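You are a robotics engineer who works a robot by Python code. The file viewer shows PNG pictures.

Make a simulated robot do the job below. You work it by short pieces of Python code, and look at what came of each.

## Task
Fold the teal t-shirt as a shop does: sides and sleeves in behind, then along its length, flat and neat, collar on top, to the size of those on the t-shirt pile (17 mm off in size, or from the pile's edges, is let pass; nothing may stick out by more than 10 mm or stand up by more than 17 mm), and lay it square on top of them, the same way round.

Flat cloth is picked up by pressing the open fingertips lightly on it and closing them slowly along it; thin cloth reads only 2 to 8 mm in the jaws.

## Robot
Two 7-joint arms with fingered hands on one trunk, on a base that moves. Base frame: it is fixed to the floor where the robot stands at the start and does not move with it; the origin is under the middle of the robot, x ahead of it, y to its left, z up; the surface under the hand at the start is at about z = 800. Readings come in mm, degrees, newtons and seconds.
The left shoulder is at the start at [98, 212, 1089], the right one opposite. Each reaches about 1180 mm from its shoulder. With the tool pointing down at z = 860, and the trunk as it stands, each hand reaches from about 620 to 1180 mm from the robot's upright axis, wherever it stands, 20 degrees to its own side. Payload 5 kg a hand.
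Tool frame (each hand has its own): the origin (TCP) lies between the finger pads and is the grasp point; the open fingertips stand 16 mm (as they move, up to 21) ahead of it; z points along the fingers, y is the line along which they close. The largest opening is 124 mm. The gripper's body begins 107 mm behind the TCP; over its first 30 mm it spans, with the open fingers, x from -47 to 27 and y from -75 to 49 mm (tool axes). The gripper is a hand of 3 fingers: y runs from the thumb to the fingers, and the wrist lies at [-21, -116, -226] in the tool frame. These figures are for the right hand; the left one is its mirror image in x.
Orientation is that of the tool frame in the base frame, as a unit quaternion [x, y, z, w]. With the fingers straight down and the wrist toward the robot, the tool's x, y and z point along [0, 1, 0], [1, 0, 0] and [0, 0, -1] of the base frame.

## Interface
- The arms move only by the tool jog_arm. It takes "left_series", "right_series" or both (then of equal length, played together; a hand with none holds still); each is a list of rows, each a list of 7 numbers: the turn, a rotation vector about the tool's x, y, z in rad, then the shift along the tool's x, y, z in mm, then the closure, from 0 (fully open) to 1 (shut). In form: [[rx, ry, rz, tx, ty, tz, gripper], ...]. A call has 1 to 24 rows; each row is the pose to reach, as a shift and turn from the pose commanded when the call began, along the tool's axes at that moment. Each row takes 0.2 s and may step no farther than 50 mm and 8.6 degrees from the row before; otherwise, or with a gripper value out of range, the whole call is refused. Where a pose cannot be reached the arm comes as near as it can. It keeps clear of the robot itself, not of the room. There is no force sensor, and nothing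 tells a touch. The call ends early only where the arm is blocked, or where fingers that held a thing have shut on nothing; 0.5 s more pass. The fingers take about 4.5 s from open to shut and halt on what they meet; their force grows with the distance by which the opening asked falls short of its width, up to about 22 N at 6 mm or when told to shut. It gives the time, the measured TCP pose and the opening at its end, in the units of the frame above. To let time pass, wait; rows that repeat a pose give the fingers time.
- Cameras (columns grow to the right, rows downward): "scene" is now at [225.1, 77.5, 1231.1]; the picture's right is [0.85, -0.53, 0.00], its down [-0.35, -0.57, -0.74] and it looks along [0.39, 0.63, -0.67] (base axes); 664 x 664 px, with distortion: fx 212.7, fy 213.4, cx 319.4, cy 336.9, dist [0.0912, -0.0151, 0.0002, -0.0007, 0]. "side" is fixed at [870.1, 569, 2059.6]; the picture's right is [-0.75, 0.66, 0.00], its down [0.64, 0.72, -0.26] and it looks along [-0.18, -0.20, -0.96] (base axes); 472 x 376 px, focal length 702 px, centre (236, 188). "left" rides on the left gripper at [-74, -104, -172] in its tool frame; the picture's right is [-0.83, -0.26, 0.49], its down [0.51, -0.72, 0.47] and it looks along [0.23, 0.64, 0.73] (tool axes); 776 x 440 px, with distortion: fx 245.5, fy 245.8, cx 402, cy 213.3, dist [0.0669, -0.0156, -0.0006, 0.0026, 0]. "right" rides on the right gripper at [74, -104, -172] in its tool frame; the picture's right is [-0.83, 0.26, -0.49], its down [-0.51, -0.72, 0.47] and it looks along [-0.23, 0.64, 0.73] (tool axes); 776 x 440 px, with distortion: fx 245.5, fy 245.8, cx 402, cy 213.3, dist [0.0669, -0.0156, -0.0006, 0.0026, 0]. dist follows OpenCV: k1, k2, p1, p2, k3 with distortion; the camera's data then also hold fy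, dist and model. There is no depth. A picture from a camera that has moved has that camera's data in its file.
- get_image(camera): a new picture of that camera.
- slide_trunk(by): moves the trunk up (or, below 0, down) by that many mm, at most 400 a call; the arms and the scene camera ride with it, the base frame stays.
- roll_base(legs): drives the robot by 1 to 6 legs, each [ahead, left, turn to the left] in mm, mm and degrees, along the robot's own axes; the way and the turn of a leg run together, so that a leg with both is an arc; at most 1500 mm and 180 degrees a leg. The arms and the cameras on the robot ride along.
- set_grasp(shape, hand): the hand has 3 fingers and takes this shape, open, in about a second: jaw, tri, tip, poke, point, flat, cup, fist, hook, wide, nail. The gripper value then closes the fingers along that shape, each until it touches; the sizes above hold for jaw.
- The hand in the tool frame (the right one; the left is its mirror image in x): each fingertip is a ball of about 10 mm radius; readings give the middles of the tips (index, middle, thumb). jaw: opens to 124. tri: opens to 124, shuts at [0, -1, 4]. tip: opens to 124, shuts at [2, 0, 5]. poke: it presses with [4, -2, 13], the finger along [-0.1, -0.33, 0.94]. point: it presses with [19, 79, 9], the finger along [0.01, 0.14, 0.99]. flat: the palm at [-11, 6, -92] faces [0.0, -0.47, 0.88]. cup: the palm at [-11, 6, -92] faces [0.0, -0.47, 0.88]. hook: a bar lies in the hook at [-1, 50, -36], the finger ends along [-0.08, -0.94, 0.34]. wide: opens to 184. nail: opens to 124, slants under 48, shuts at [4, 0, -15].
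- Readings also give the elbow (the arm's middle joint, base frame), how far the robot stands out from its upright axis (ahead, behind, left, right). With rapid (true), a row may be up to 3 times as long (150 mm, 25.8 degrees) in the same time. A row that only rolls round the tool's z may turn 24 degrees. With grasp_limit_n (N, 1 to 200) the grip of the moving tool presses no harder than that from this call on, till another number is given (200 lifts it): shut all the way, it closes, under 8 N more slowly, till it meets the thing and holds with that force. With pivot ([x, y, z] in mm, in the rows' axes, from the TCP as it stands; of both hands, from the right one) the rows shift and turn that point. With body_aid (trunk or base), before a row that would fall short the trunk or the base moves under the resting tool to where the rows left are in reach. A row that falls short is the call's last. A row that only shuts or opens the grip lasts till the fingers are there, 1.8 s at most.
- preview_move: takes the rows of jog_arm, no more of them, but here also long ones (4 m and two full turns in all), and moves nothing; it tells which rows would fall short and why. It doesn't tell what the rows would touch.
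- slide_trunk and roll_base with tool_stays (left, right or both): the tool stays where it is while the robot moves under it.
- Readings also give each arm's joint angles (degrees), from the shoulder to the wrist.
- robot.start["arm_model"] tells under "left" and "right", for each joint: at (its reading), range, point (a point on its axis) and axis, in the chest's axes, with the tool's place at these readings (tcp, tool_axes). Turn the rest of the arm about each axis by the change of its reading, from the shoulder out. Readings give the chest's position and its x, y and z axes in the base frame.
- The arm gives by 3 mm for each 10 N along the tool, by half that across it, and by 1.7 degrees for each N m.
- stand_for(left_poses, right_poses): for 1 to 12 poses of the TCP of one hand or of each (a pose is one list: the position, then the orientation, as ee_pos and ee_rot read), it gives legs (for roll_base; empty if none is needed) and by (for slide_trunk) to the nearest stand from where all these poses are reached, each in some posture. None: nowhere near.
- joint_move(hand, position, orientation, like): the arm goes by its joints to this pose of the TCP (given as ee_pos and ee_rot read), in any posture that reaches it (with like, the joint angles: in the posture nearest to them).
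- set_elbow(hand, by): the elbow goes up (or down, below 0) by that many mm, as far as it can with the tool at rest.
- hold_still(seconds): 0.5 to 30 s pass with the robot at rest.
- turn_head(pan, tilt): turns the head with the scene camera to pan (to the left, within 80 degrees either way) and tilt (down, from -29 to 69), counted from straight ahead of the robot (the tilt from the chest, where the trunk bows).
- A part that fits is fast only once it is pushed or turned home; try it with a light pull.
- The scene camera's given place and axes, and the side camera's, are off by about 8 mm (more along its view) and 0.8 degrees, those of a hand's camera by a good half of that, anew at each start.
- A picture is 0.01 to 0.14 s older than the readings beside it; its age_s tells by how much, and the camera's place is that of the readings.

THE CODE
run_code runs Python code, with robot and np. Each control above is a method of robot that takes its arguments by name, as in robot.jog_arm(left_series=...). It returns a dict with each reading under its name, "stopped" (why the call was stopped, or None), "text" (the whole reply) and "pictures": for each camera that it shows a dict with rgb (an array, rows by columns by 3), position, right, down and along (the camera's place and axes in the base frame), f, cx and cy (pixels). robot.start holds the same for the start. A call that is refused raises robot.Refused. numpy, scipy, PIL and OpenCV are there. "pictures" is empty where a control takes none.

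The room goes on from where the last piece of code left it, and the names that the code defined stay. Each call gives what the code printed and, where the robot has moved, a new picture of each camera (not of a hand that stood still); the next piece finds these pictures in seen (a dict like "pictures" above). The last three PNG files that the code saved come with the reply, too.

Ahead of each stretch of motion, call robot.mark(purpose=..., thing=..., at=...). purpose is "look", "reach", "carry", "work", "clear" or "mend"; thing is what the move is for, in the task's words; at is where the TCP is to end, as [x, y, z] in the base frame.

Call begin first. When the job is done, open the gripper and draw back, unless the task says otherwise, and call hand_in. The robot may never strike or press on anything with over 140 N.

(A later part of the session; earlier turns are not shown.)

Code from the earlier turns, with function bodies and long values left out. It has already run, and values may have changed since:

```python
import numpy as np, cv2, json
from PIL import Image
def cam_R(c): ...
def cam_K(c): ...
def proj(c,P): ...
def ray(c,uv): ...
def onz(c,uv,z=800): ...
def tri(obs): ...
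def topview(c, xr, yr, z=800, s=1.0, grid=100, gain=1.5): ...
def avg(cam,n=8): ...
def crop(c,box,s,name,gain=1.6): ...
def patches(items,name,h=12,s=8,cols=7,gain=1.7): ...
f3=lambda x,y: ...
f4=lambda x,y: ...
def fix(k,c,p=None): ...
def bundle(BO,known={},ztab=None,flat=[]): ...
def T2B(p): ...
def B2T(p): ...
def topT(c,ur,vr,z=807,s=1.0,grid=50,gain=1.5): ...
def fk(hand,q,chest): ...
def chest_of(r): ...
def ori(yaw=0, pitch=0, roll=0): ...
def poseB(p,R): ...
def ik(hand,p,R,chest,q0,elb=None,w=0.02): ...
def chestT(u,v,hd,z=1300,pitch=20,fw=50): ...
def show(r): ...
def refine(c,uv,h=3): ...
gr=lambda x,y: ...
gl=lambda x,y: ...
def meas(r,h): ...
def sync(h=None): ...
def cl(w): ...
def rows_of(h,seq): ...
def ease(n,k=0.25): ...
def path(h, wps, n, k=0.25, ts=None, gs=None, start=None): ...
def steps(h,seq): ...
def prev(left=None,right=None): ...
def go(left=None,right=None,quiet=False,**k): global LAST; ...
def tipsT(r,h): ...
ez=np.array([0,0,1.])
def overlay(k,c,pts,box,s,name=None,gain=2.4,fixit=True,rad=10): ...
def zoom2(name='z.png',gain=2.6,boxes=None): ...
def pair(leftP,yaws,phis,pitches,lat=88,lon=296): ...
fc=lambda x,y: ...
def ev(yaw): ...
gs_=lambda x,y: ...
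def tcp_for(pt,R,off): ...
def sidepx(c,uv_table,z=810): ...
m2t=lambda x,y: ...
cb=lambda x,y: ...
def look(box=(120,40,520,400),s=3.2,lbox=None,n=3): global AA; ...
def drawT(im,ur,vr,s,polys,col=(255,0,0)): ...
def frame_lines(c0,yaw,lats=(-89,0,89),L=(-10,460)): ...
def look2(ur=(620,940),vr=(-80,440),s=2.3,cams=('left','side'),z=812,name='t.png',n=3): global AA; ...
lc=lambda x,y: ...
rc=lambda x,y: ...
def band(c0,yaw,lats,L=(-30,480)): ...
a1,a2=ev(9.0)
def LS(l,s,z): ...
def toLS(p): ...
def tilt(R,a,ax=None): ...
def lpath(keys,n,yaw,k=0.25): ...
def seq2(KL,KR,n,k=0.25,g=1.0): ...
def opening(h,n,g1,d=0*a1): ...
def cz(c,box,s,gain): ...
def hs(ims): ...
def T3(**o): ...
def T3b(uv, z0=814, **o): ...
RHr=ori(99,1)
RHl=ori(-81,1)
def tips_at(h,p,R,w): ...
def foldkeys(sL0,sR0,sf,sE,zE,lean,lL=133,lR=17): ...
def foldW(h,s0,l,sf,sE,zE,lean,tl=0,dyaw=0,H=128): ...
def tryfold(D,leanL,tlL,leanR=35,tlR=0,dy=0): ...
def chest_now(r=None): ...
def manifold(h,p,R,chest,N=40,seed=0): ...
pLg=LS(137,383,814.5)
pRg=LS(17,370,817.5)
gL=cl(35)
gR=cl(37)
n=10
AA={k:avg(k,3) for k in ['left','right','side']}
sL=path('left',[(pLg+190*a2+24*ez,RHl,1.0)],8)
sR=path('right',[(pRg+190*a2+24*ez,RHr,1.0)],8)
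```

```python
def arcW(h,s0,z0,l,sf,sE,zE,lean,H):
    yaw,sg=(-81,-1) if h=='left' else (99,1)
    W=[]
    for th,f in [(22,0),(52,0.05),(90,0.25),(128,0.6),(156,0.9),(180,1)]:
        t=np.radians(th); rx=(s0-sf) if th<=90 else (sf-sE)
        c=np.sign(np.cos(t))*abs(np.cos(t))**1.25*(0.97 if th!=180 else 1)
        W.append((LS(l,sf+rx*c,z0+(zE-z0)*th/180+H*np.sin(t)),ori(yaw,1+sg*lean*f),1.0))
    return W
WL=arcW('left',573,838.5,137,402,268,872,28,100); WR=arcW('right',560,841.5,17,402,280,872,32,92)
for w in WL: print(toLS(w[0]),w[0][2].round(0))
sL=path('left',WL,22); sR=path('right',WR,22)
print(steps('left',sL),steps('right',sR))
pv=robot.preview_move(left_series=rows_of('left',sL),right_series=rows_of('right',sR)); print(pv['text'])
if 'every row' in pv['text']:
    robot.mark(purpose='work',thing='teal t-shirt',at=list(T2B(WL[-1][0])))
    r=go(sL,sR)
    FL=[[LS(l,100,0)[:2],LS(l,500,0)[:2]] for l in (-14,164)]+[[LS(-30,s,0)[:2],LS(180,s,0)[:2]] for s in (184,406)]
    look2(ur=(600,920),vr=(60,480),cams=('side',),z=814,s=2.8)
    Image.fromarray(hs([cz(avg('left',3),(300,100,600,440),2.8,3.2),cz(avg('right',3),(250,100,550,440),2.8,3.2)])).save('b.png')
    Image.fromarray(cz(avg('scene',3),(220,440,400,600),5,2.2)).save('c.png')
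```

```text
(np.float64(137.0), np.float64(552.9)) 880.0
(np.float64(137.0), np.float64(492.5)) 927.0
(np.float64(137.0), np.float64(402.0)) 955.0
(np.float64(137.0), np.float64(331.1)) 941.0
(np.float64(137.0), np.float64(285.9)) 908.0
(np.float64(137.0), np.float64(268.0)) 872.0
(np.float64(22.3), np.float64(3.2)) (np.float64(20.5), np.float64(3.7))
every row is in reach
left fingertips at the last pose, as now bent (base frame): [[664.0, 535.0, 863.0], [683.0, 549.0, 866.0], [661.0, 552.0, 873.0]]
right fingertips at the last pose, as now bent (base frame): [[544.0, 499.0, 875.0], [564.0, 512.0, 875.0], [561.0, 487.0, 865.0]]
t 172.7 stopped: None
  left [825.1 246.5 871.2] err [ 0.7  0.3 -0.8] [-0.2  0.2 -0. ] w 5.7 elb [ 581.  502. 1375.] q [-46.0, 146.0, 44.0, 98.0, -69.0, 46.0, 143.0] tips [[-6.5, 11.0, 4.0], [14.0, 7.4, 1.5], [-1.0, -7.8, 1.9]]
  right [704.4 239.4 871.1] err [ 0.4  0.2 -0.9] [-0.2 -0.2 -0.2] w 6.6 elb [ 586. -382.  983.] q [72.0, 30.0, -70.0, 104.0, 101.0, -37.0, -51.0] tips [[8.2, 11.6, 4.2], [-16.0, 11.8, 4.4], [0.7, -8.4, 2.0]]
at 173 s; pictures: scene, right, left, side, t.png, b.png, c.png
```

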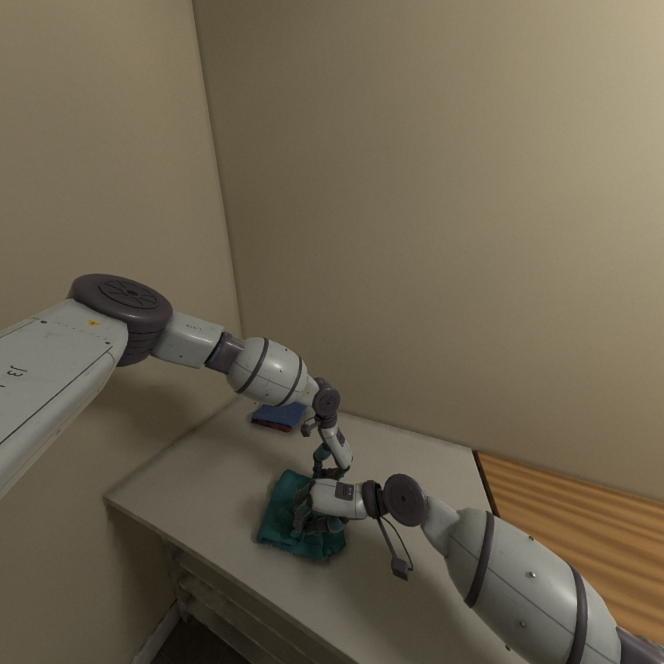

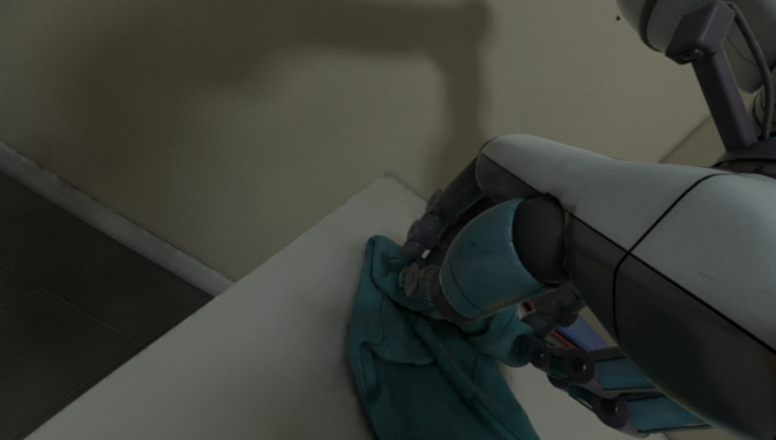

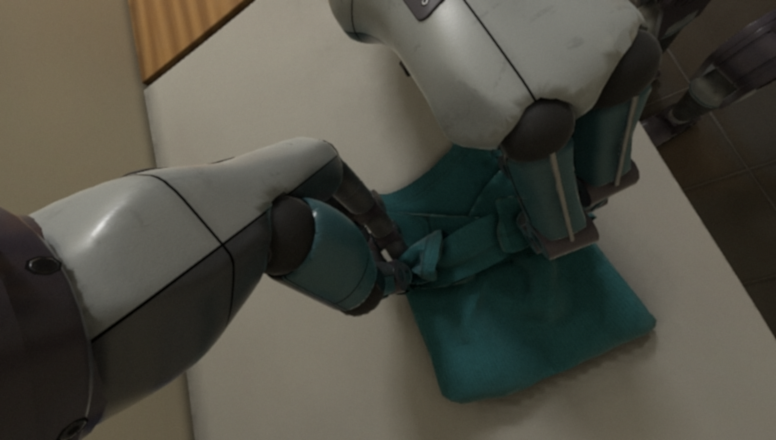

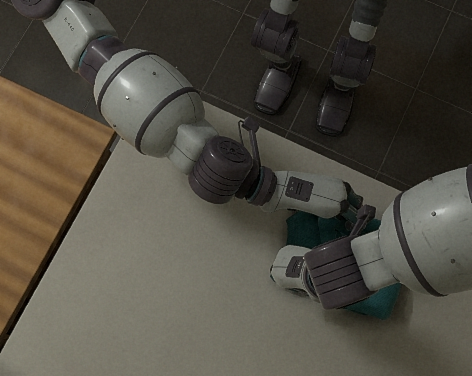

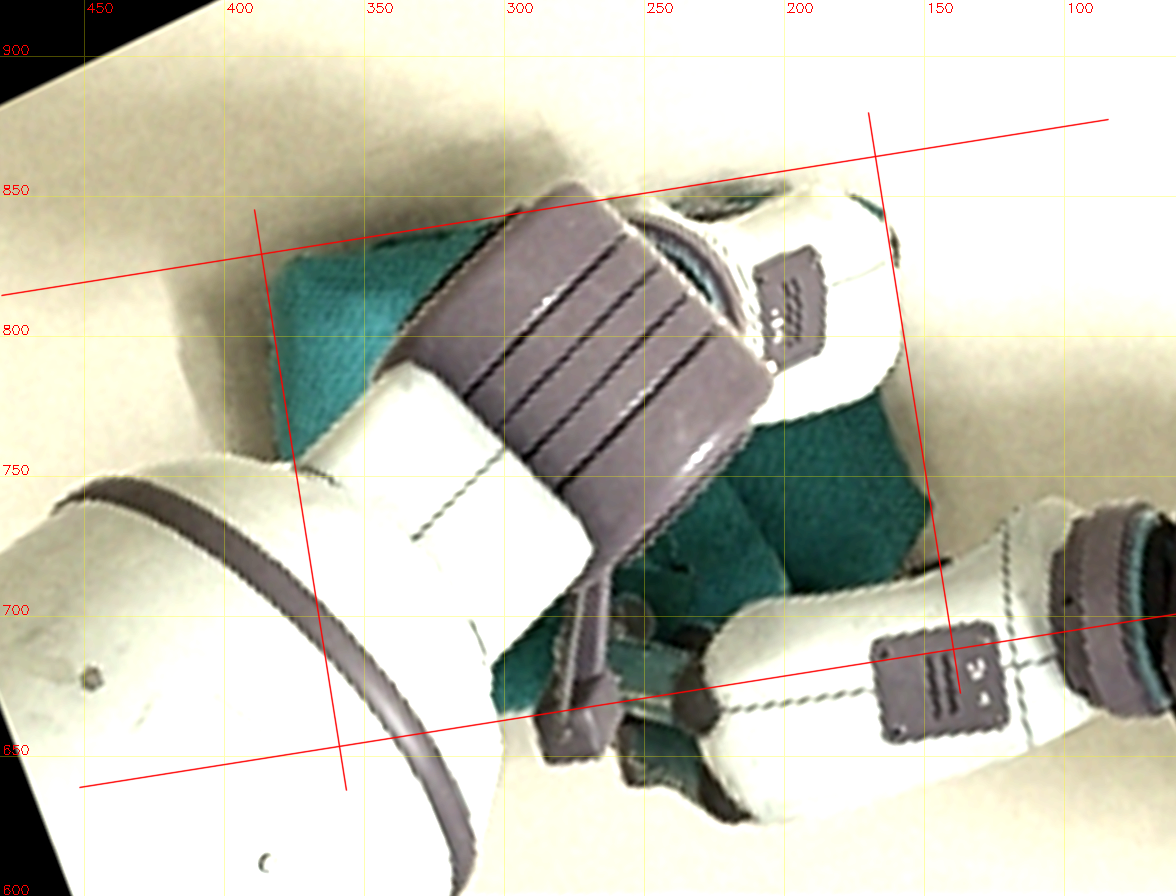

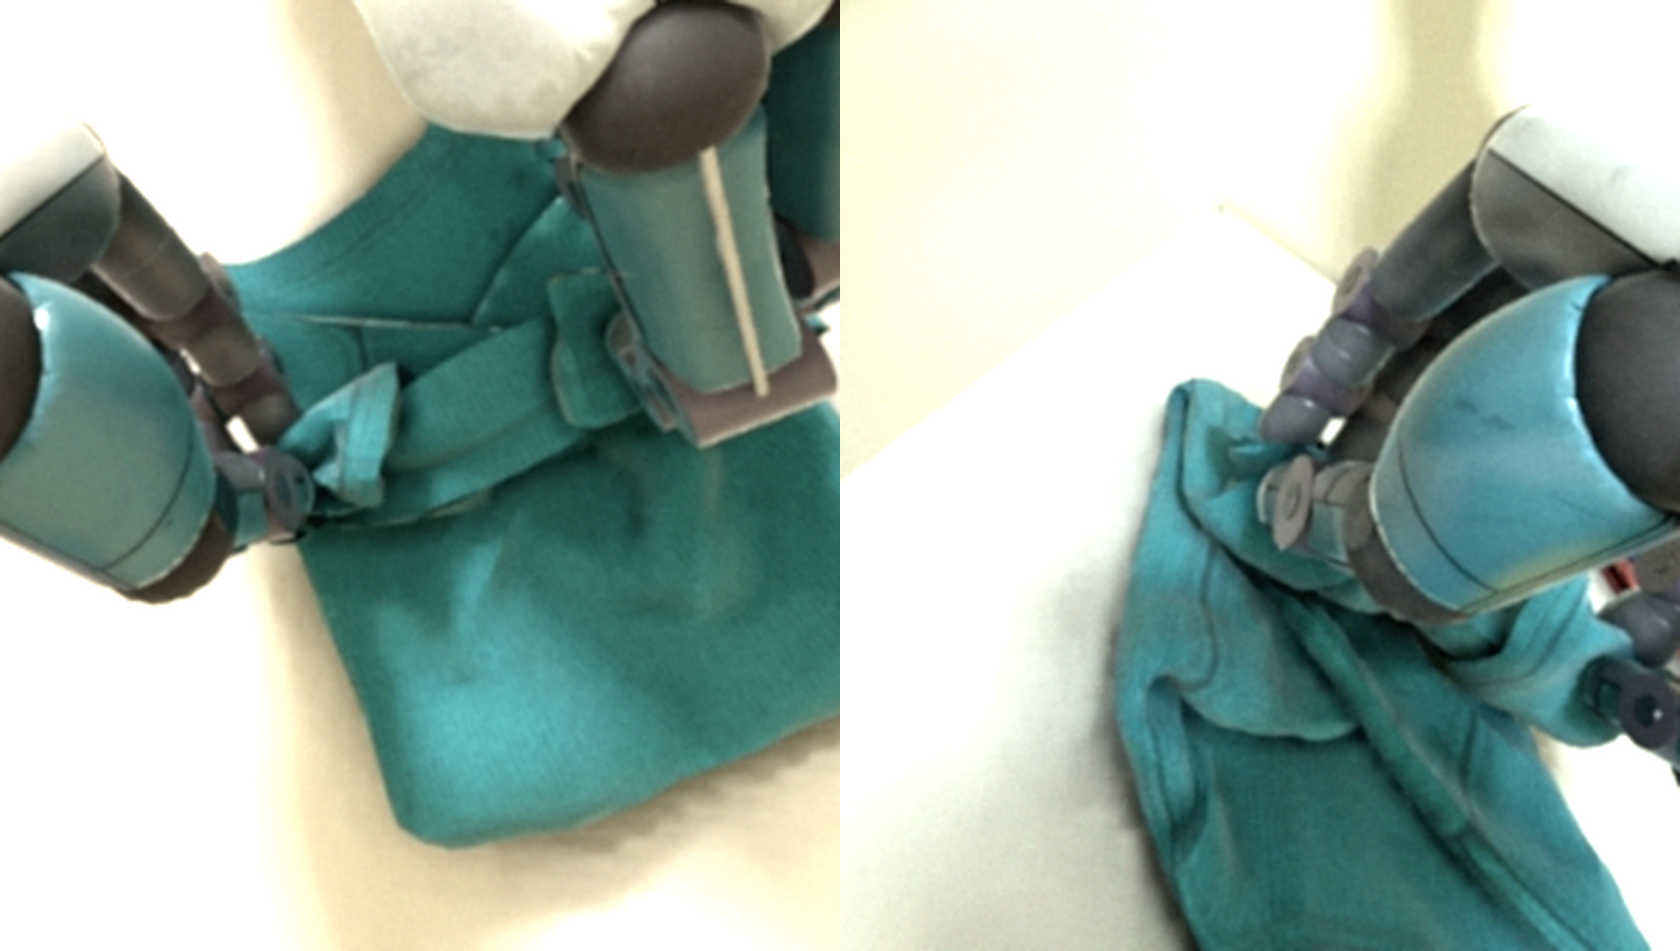

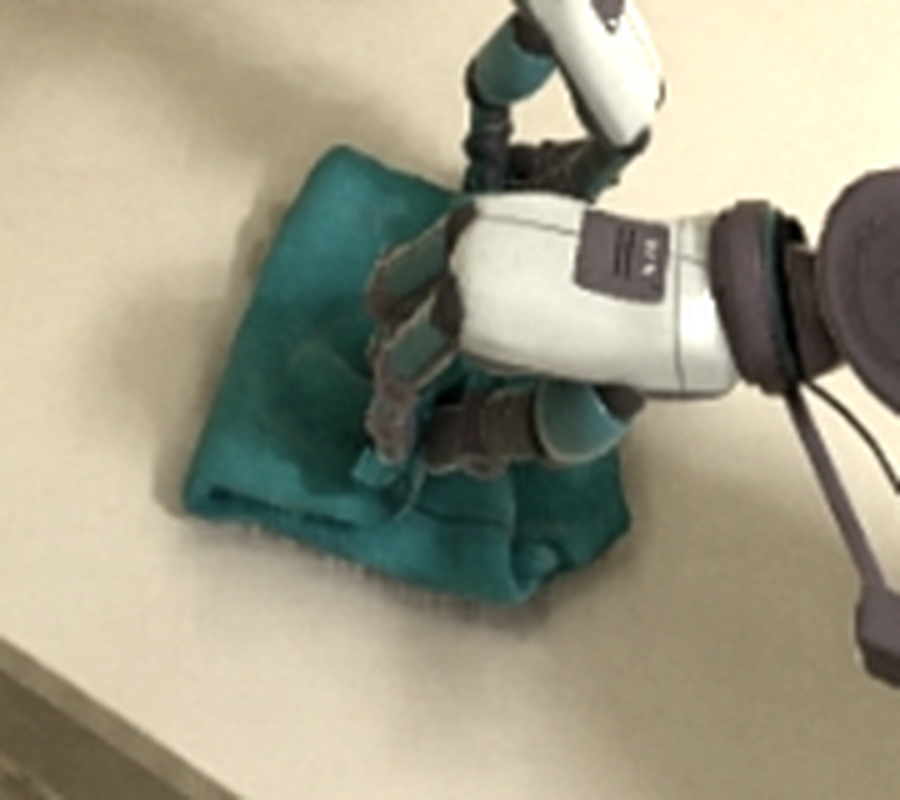

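```python
AA={k:avg(k,4) for k in ['left','right','side','scene']}
FX={k:fix(k,AA[k]) for k in AA}
ur,vr=(620,880),(120,430)
Image.fromarray(np.hstack([drawT(topT(FX[k],ur,vr,815,2.6,50,g),ur,vr,2.6,FL) for k,g in [('left',3.0),('scene',2.2)]])).save('t.png')
T3(left=(655,324),scene=(257.4,540.5))
T3(left=(450,399),scene=(287.5,470.5))
```

```text
[661.  352.7 814.8] (np.float64(-7.7), np.float64(398.9)) [0.9, 0.9]
[832.1 370.7 836.4] (np.float64(164.1), np.float64(389.8)) [0.1, 0.1]
at 173 s; pictures: t.png
```

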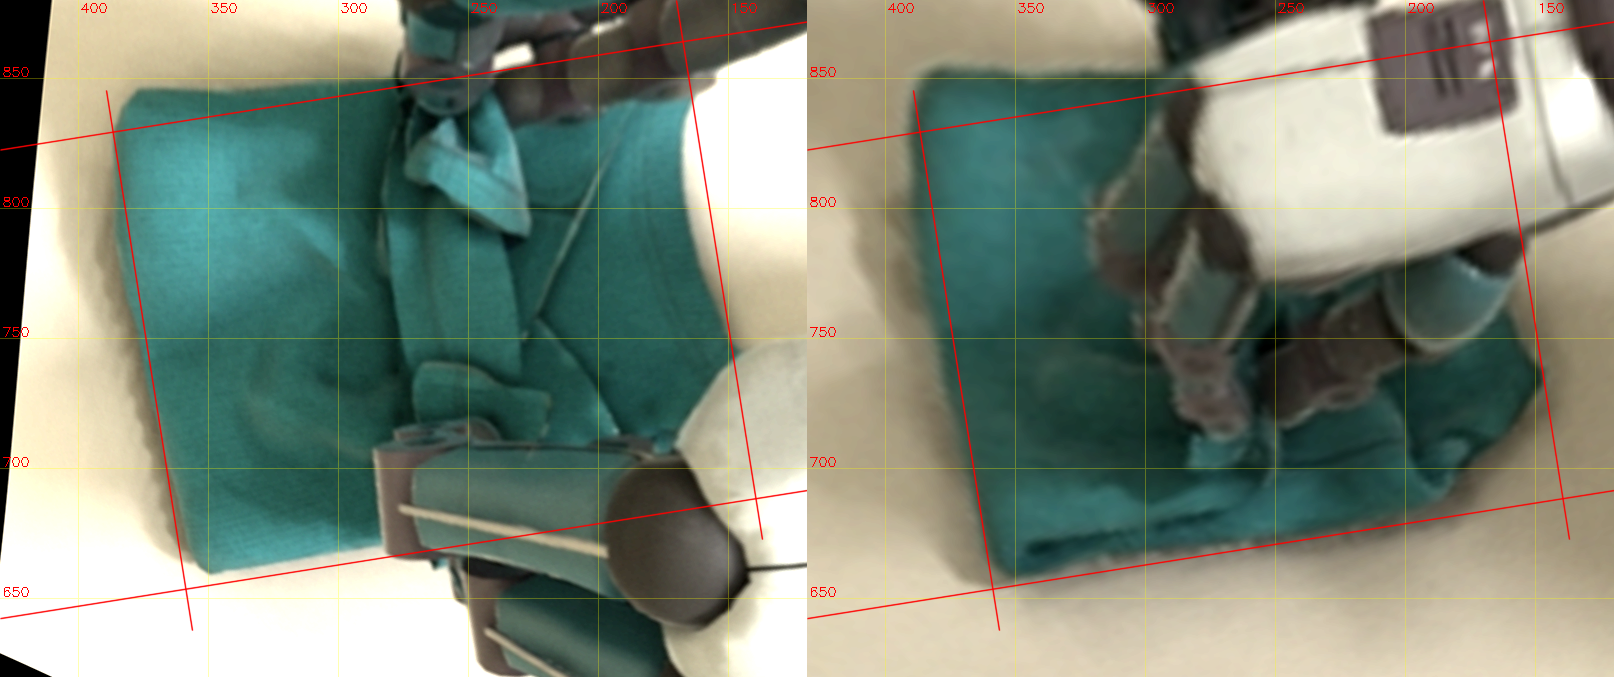

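```python
pL=LS(137,256,846); pR=LS(17,268,850)
robot.mark(purpose='work',thing='teal t-shirt',at=list(T2B(pL)))
RL1=ori(-81,1-28); RR1=ori(99,1+30)
sL=path('left',[(pL,RL1,1.0)],4); sR=path('right',[(pR,RR1,1.0)],4)
g=cl(40); n=9
sL+=path('left',[(LS(137,258,848),ori(-81,1-6),g)],n,k=0.3,start=sL[-1]); sR+=path('right',[(LS(17,268,851),ori(99,1+4),g)],n,k=0.3,start=sR[-1])
sL+=[sL[-1]]; sR+=[sR[-1]]
pv=robot.preview_move(left_series=rows_of('left',sL),right_series=rows_of('right',sR)); print(pv['text'].split('\n')[0])
r=go(sL,sR)
Image.fromarray(hs([cz(avg('left',3),(330,120,630,400),2.8,3.2),cz(avg('right',3),(300,170,580,440),2.8,3.2)])).save('b.png')
Image.fromarray(cz(avg('scene',3),(220,440,400,600),5,2.2)).save('c.png')
```

```text
every row is in reach
t 176.0 stopped: None
  left [826.9 236.7 847.4] err [ 1.   0.5 -0.6] [ 0.2 -0.   0. ] w 38.7 elb [ 530.  576. 1296.] q [-57.0, 134.0, 56.0, 97.0, -57.0, 39.0, 122.0] tips [[-8.7, 29.4, 5.2], [16.3, 29.7, 5.2], [0.0, -30.4, 3.4]]
  right [706.2 227.4 850.1] err [ 0.3  0.  -0.9] [ 0.2 -0.  -0.1] w 38.7 elb [ 656. -337. 1062.] q [87.0, 26.0, -82.0, 105.0, 79.0, -52.0, -21.0] tips [[8.6, 29.7, 6.2], [-15.9, 29.0, 5.0], [0.1, -29.6, 2.8]]
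at 176 s; pictures: scene, right, left, side, b.png, c.png
```

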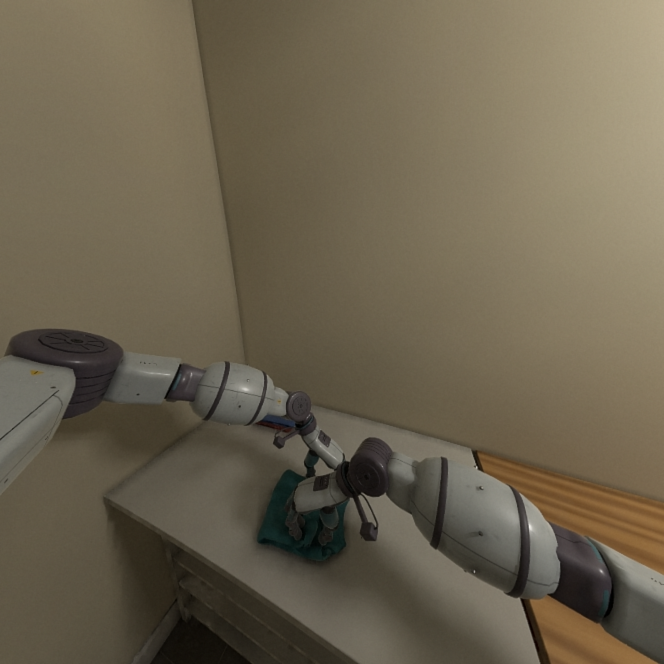

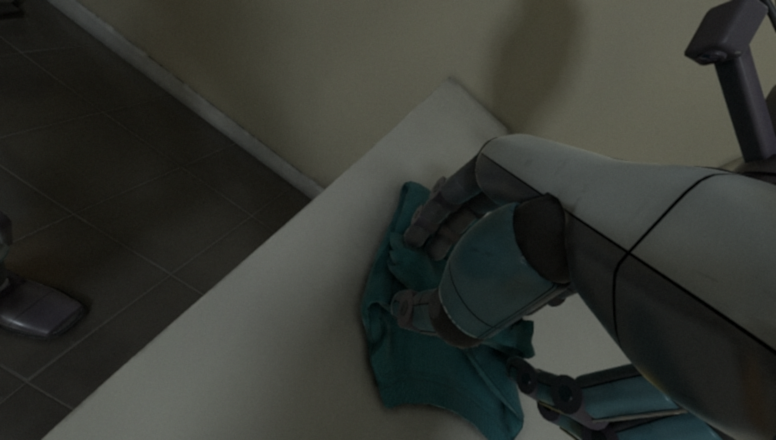

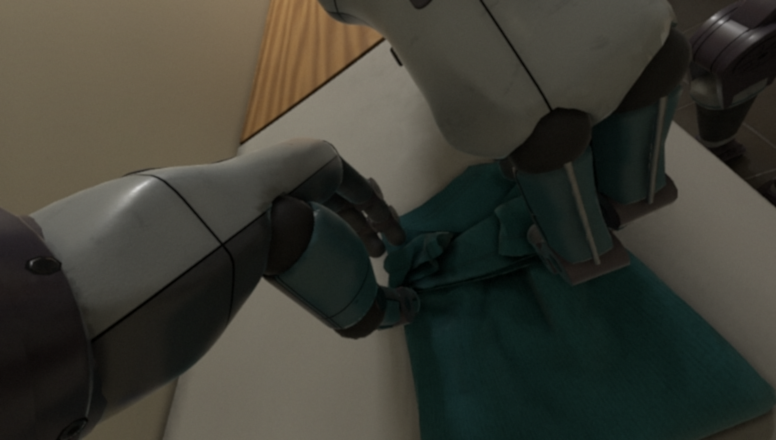

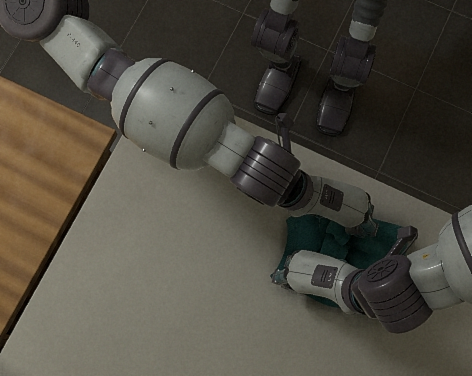

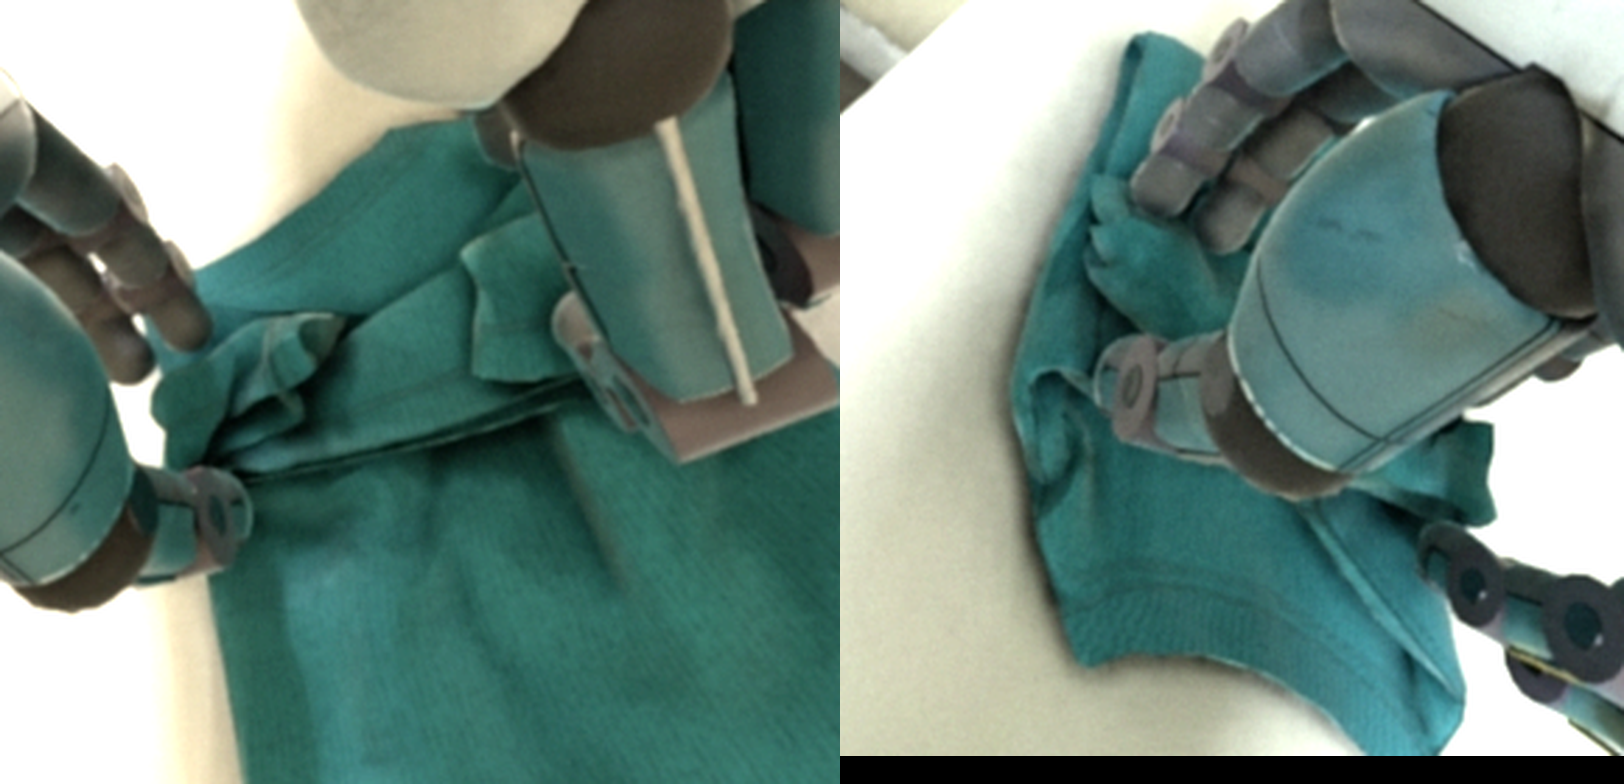

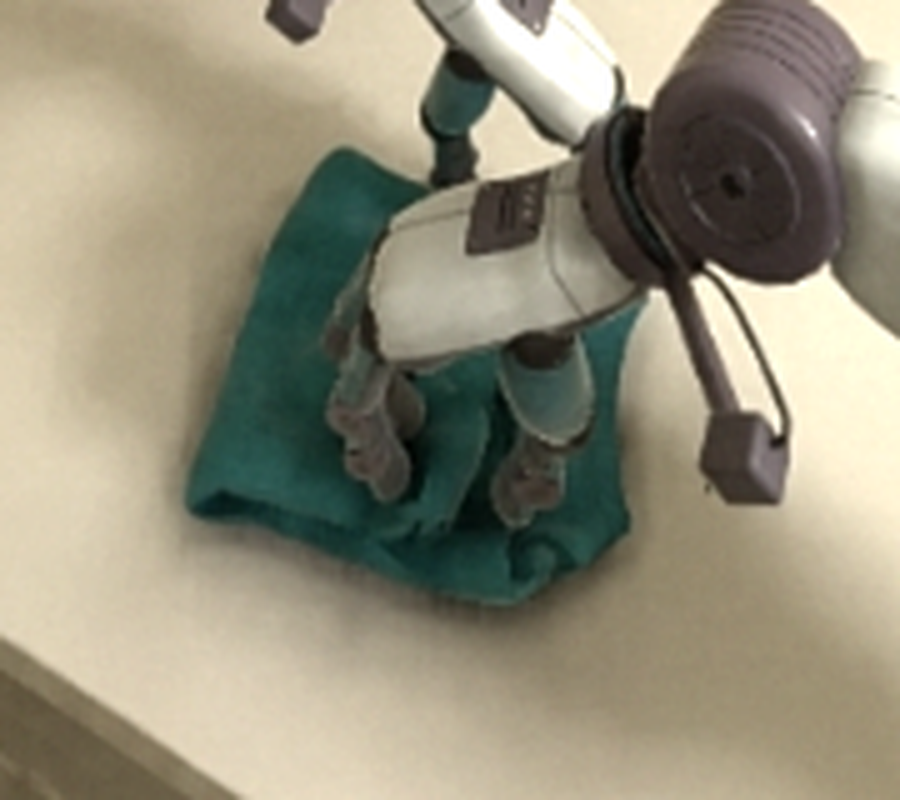

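```python
g=cl(48); RLb=ori(-81,1+3); RRb=ori(99,1-4)
WL=[(LS(137,264,845),RLb,g),(LS(137,250,843),RLb,g),(LS(137,222,846),RLb,g),(LS(137,196,846),RLb,g),(LS(137,190,856),RLb,g)]
WR=[(LS(17,277,849),RRb,g),(LS(17,262,847),RRb,g),(LS(17,234,850),RRb,g),(LS(17,206,850),RRb,g),(LS(17,200,860),RRb,g)]
sL=path('left',WL[:1],3)+path('left',WL[1:],11,start=WL[0]); sR=path('right',WR[:1],3)+path('right',WR[1:],11,start=WR[0])
sL+=path('left',[(LS(135,200,890),RLb,g),(LS(130,260,915),ori(-81,1),g)],6,start=WL[-1]); sR+=path('right',[(LS(15,210,895),RRb,g),(LS(10,265,920),ori(99,1),g)],6,start=WR[-1])
pv=robot.preview_move(left_series=rows_of('left',sL),right_series=rows_of('right',sR)); print(pv['text'].split('\n')[0])
if 'every row' in pv['text']:
    robot.mark(purpose='work',thing='teal t-shirt',at=list(T2B(WL[-1][0])))
    r=go(sL,sR)
    Image.fromarray(hs([cz(avg('left',3),(330,120,660,440),2.6,3.2),cz(avg('right',3),(300,170,580,440),2.6,3.2)])).save('b.png')
    Image.fromarray(cz(avg('scene',3),(220,440,400,600),5,2.2)).save('c.png')
```

```text
every row is in reach
t 180.6 stopped: None
  left [819.5 237.  914.3] err [ 0.8 -0.1 -0.7] [-0.2  0.1  0.2] w 47.7 elb [ 505.  590. 1345.] q [-48.0, 132.0, 50.0, 100.0, -42.0, 37.0, 113.0] tips [[-8.6, 33.8, 4.8], [15.7, 33.3, 5.0], [-0.2, -35.4, 2.8]]
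  right [699.9 223.6 920.1] err [0.5 0.3 0.1] [ 0.2 -0.2 -0. ] w 48.3 elb [ 678. -329. 1108.] q [93.0, 25.0, -81.0, 109.0, 80.0, -59.0, -15.0] tips [[8.0, 34.1, 4.8], [-15.5, 33.8, 4.8], [-1.0, -35.0, 3.2]]
at 181 s; pictures: scene, right, left, side, b.png, c.png
```

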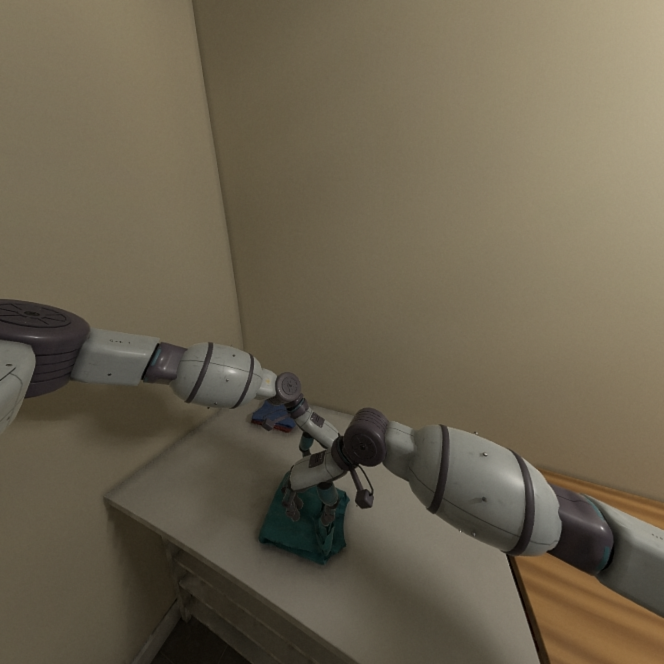

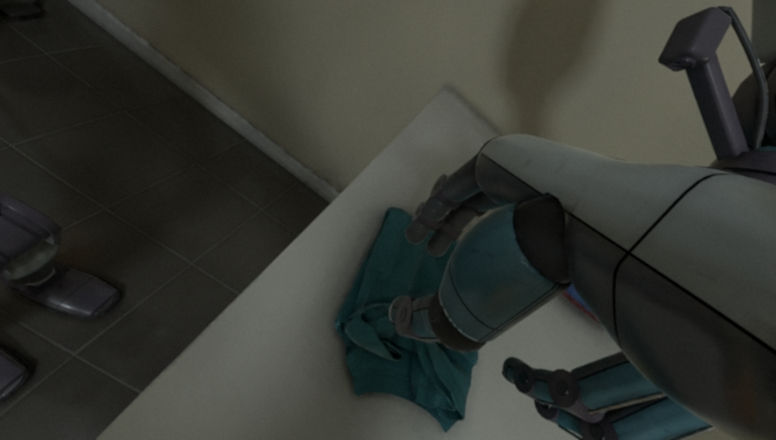

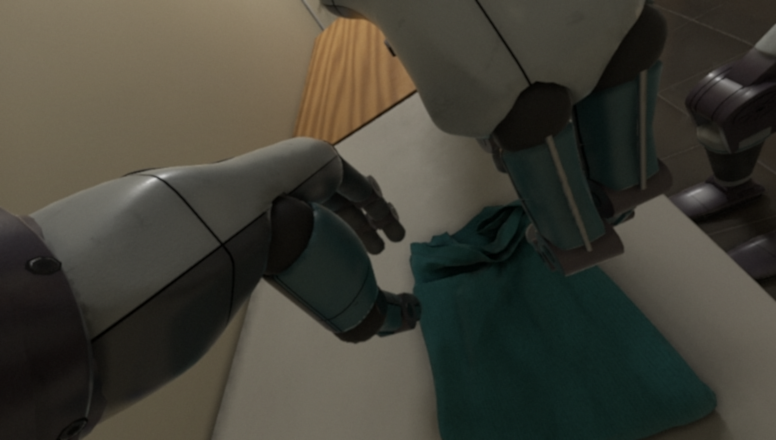

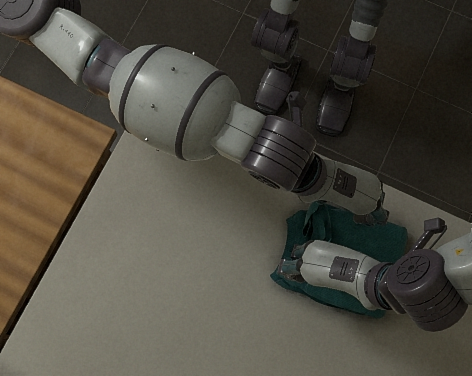

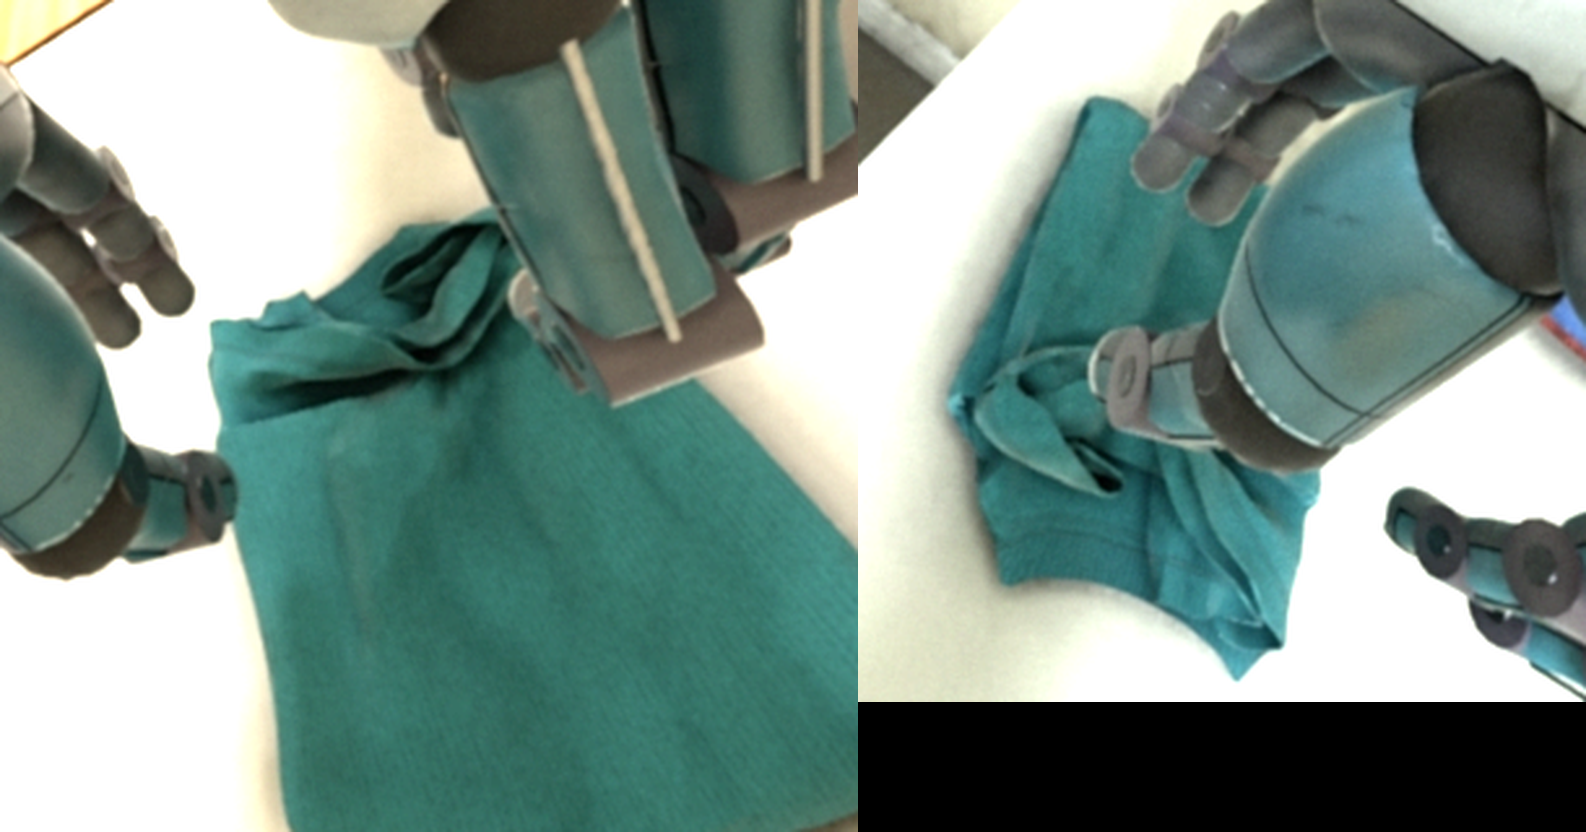

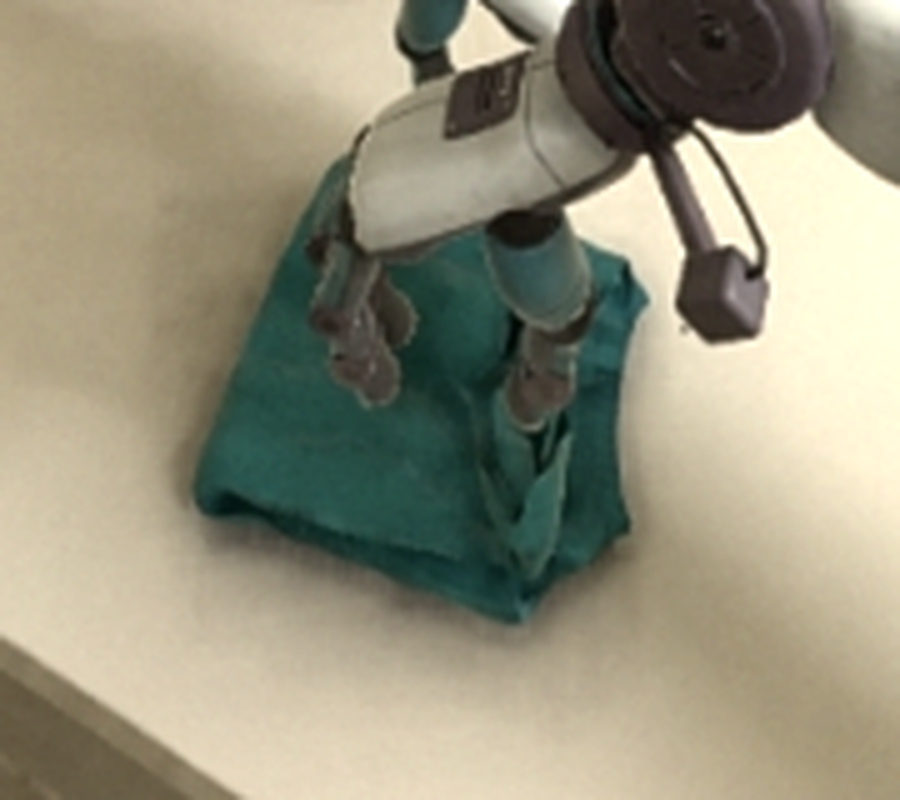

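```python
AA={k:avg(k,5) for k in ['left','right','side','scene']}
FX={k:fix(k,AA[k]) for k in AA}
ur,vr=(620,880),(120,430)
def quad(z=818,s=2.5,name='t.png'):
    P=[drawT(topT(FX[k],ur,vr,z,s,50,g),ur,vr,s,FL) for k,g in [('left',3.0),('scene',2.2),('right',3.0),('side',3.2)]]
    Image.fromarray(np.vstack([np.hstack(P[:2]),np.hstack(P[2:])])).save(name)
quad()
Image.fromarray(hs([cz(AA['left'],(400,180,560,310),5,3.2),cz(AA['right'],(325,280,485,440),5,3.2)])).save('b.png')
```

```text
at 181 s; pictures: t.png, b.png
```

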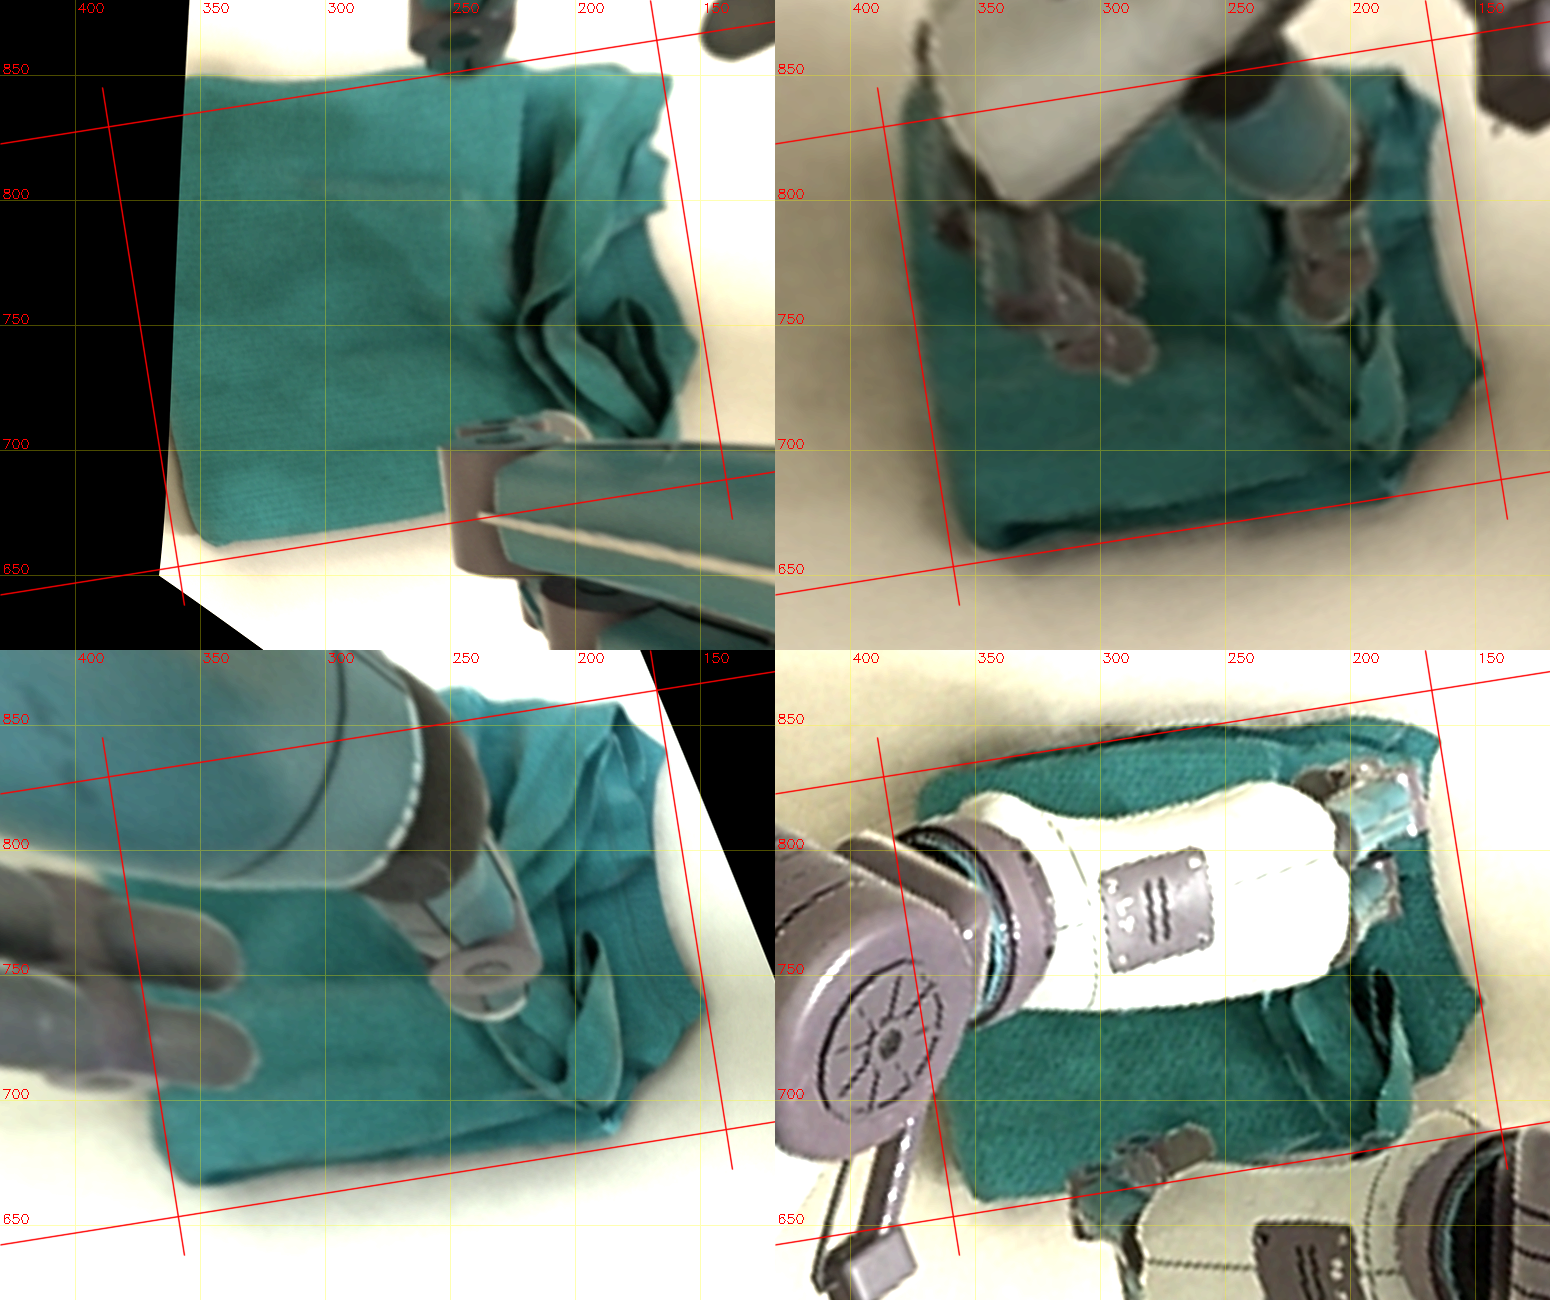

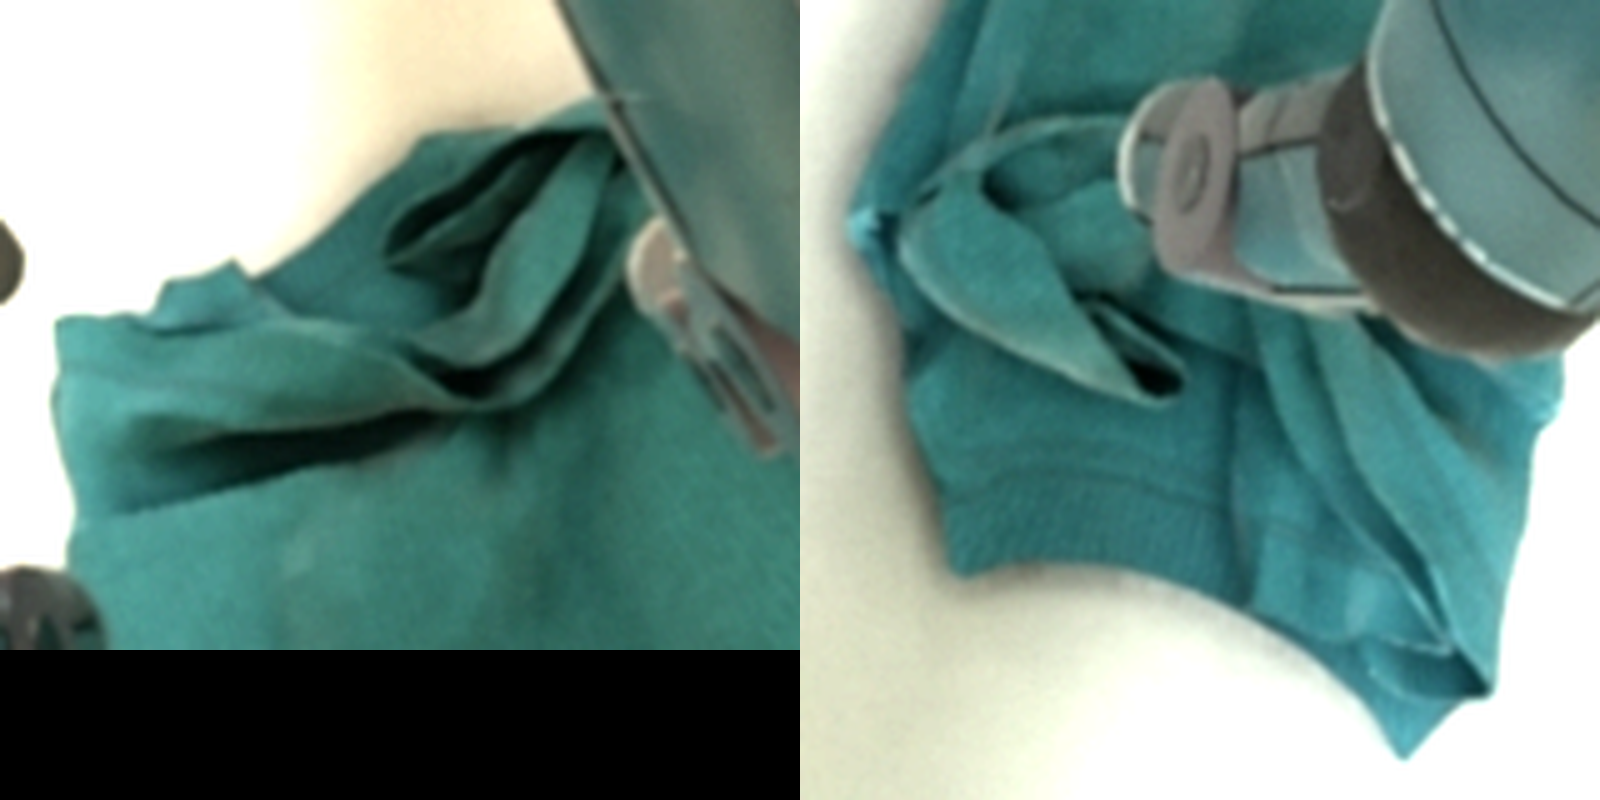

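```python
T3b((752,190),818,left=(477.6,232.4),right=(401.4,357))
T3b((690,187),818,right=(325+(905-800)/5,280+245/5))
T3b((740,232),818,left=(502,259))
T3(left=(400+57/5,180+320/5),right=(325+(1490-800)/5,280+690/5))
T3(left=(400+232/5,180+262/5),right=(325+(1262-800)/5,280+610/5))
T3(left=(400+72/5,180+535/5),right=(325+(1550-800)/5,280+410/5))
T3(left=(715,405),right=(388,209),scene=(259.5,540))
```

```text
[757.5 190.4 836.6] (np.float64(62.2), np.float64(223.4)) [1.5, 1.3, 0.9]
[695.  185.1 832.3] (np.float64(-0.3), np.float64(227.9)) [2.2, 2.2]
[744.8 231.1 840.3] (np.float64(56.1), np.float64(265.6)) [0.2, 0.2]
[838.5 176.7 841.1] (np.float64(140.1), np.float64(197.2)) [0.2, 0.2]
[795.8 169.1 824.9] (np.float64(96.7), np.float64(196.4)) [0.5, 0.5]
[843.5 230.6 839.8] (np.float64(153.5), np.float64(249.6)) [0.2, 0.2]
[664.6 349.4 817.9] (np.float64(-4.7), np.float64(395.0)) [0.8, 1.8, 1.8]
at 181 s; pictures: none, as the robot has not moved
```

```python
RR0=ori(99,1); RL0=ori(-81,1)
g4=cl(5); p0=LS(50,299,839.5)
robot.mark(purpose='work',thing='teal t-shirt',at=list(T2B(LS(50,258,839.5))))
sR=path('right',[(LS(40,295,890),RR0,cl(20)),(LS(50,299,865),RR0,g4),(p0,RR0,g4)],10)
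sL=path('left',[(LS(137,425,895),RL0,cl(28))],10)
pv=robot.preview_move(left_series=rows_of('left',sL),right_series=rows_of('right',sR)); print(pv['text'].split('\n')[0])
r=go(sL,sR)
n=17
sR=[(p0-a2*41.5*(i+1)/n,RR0,cl(5+83*(i+1)/n)) for i in range(n)]
sR+=[sR[-1]]
sR+=path('right',[(sR[-1][0]+35*ez,RR0,cl(88))],4,start=sR[-1])
r=go(right=sR)
AA={k:avg(k,3) for k in ['left','right','side','scene']}
FX={k:fix(k,AA[k]) for k in AA}
quad()
Image.fromarray(hs([cz(AA['left'],(340,80,560,330),3.4,3.2),cz(AA['right'],(300,220,520,440),3.6,3.2)])).save('b.png')
```

```text
every row is in reach
t 183.0 stopped: None
  left [800.2 401.4 894.8] err [ 0.4  0.2 -0.2] [0.1 0.2 0.1] w 27.6 elb [ 426.  646. 1316.] q [-49.0, 120.0, 49.0, 93.0, -39.0, 49.0, 97.0] tips [[-9.1, 24.4, 6.0], [16.2, 23.3, 4.2], [-0.4, -23.6, 2.4]]
  right [734.  264.2 839.3] err [ 0.4  1.1 -0.2] [ 0.2 -0.1 -0. ] w 4.5 elb [ 674. -283. 1069.] q [89.0, 19.0, -83.0, 97.0, 79.0, -55.0, -22.0] tips [[8.7, 8.2, 4.3], [-15.7, 9.0, 3.8], [0.6, -7.4, 1.9]]
t 187.9 stopped: None
  right [740.9 222.3 873.7] err [ 0.8  0.2 -0.8] [ 0.2 -0.1 -0. ] w 86.7 elb [ 674. -323. 1090.] q [91.0, 24.0, -82.0, 101.0, 82.0, -57.0, -22.0] tips [[8.6, 54.1, 5.2], [-16.0, 52.7, 4.5], [-0.3, -54.5, 3.6]]
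at 188 s; pictures: scene, right, left, side, t.png, b.png
```

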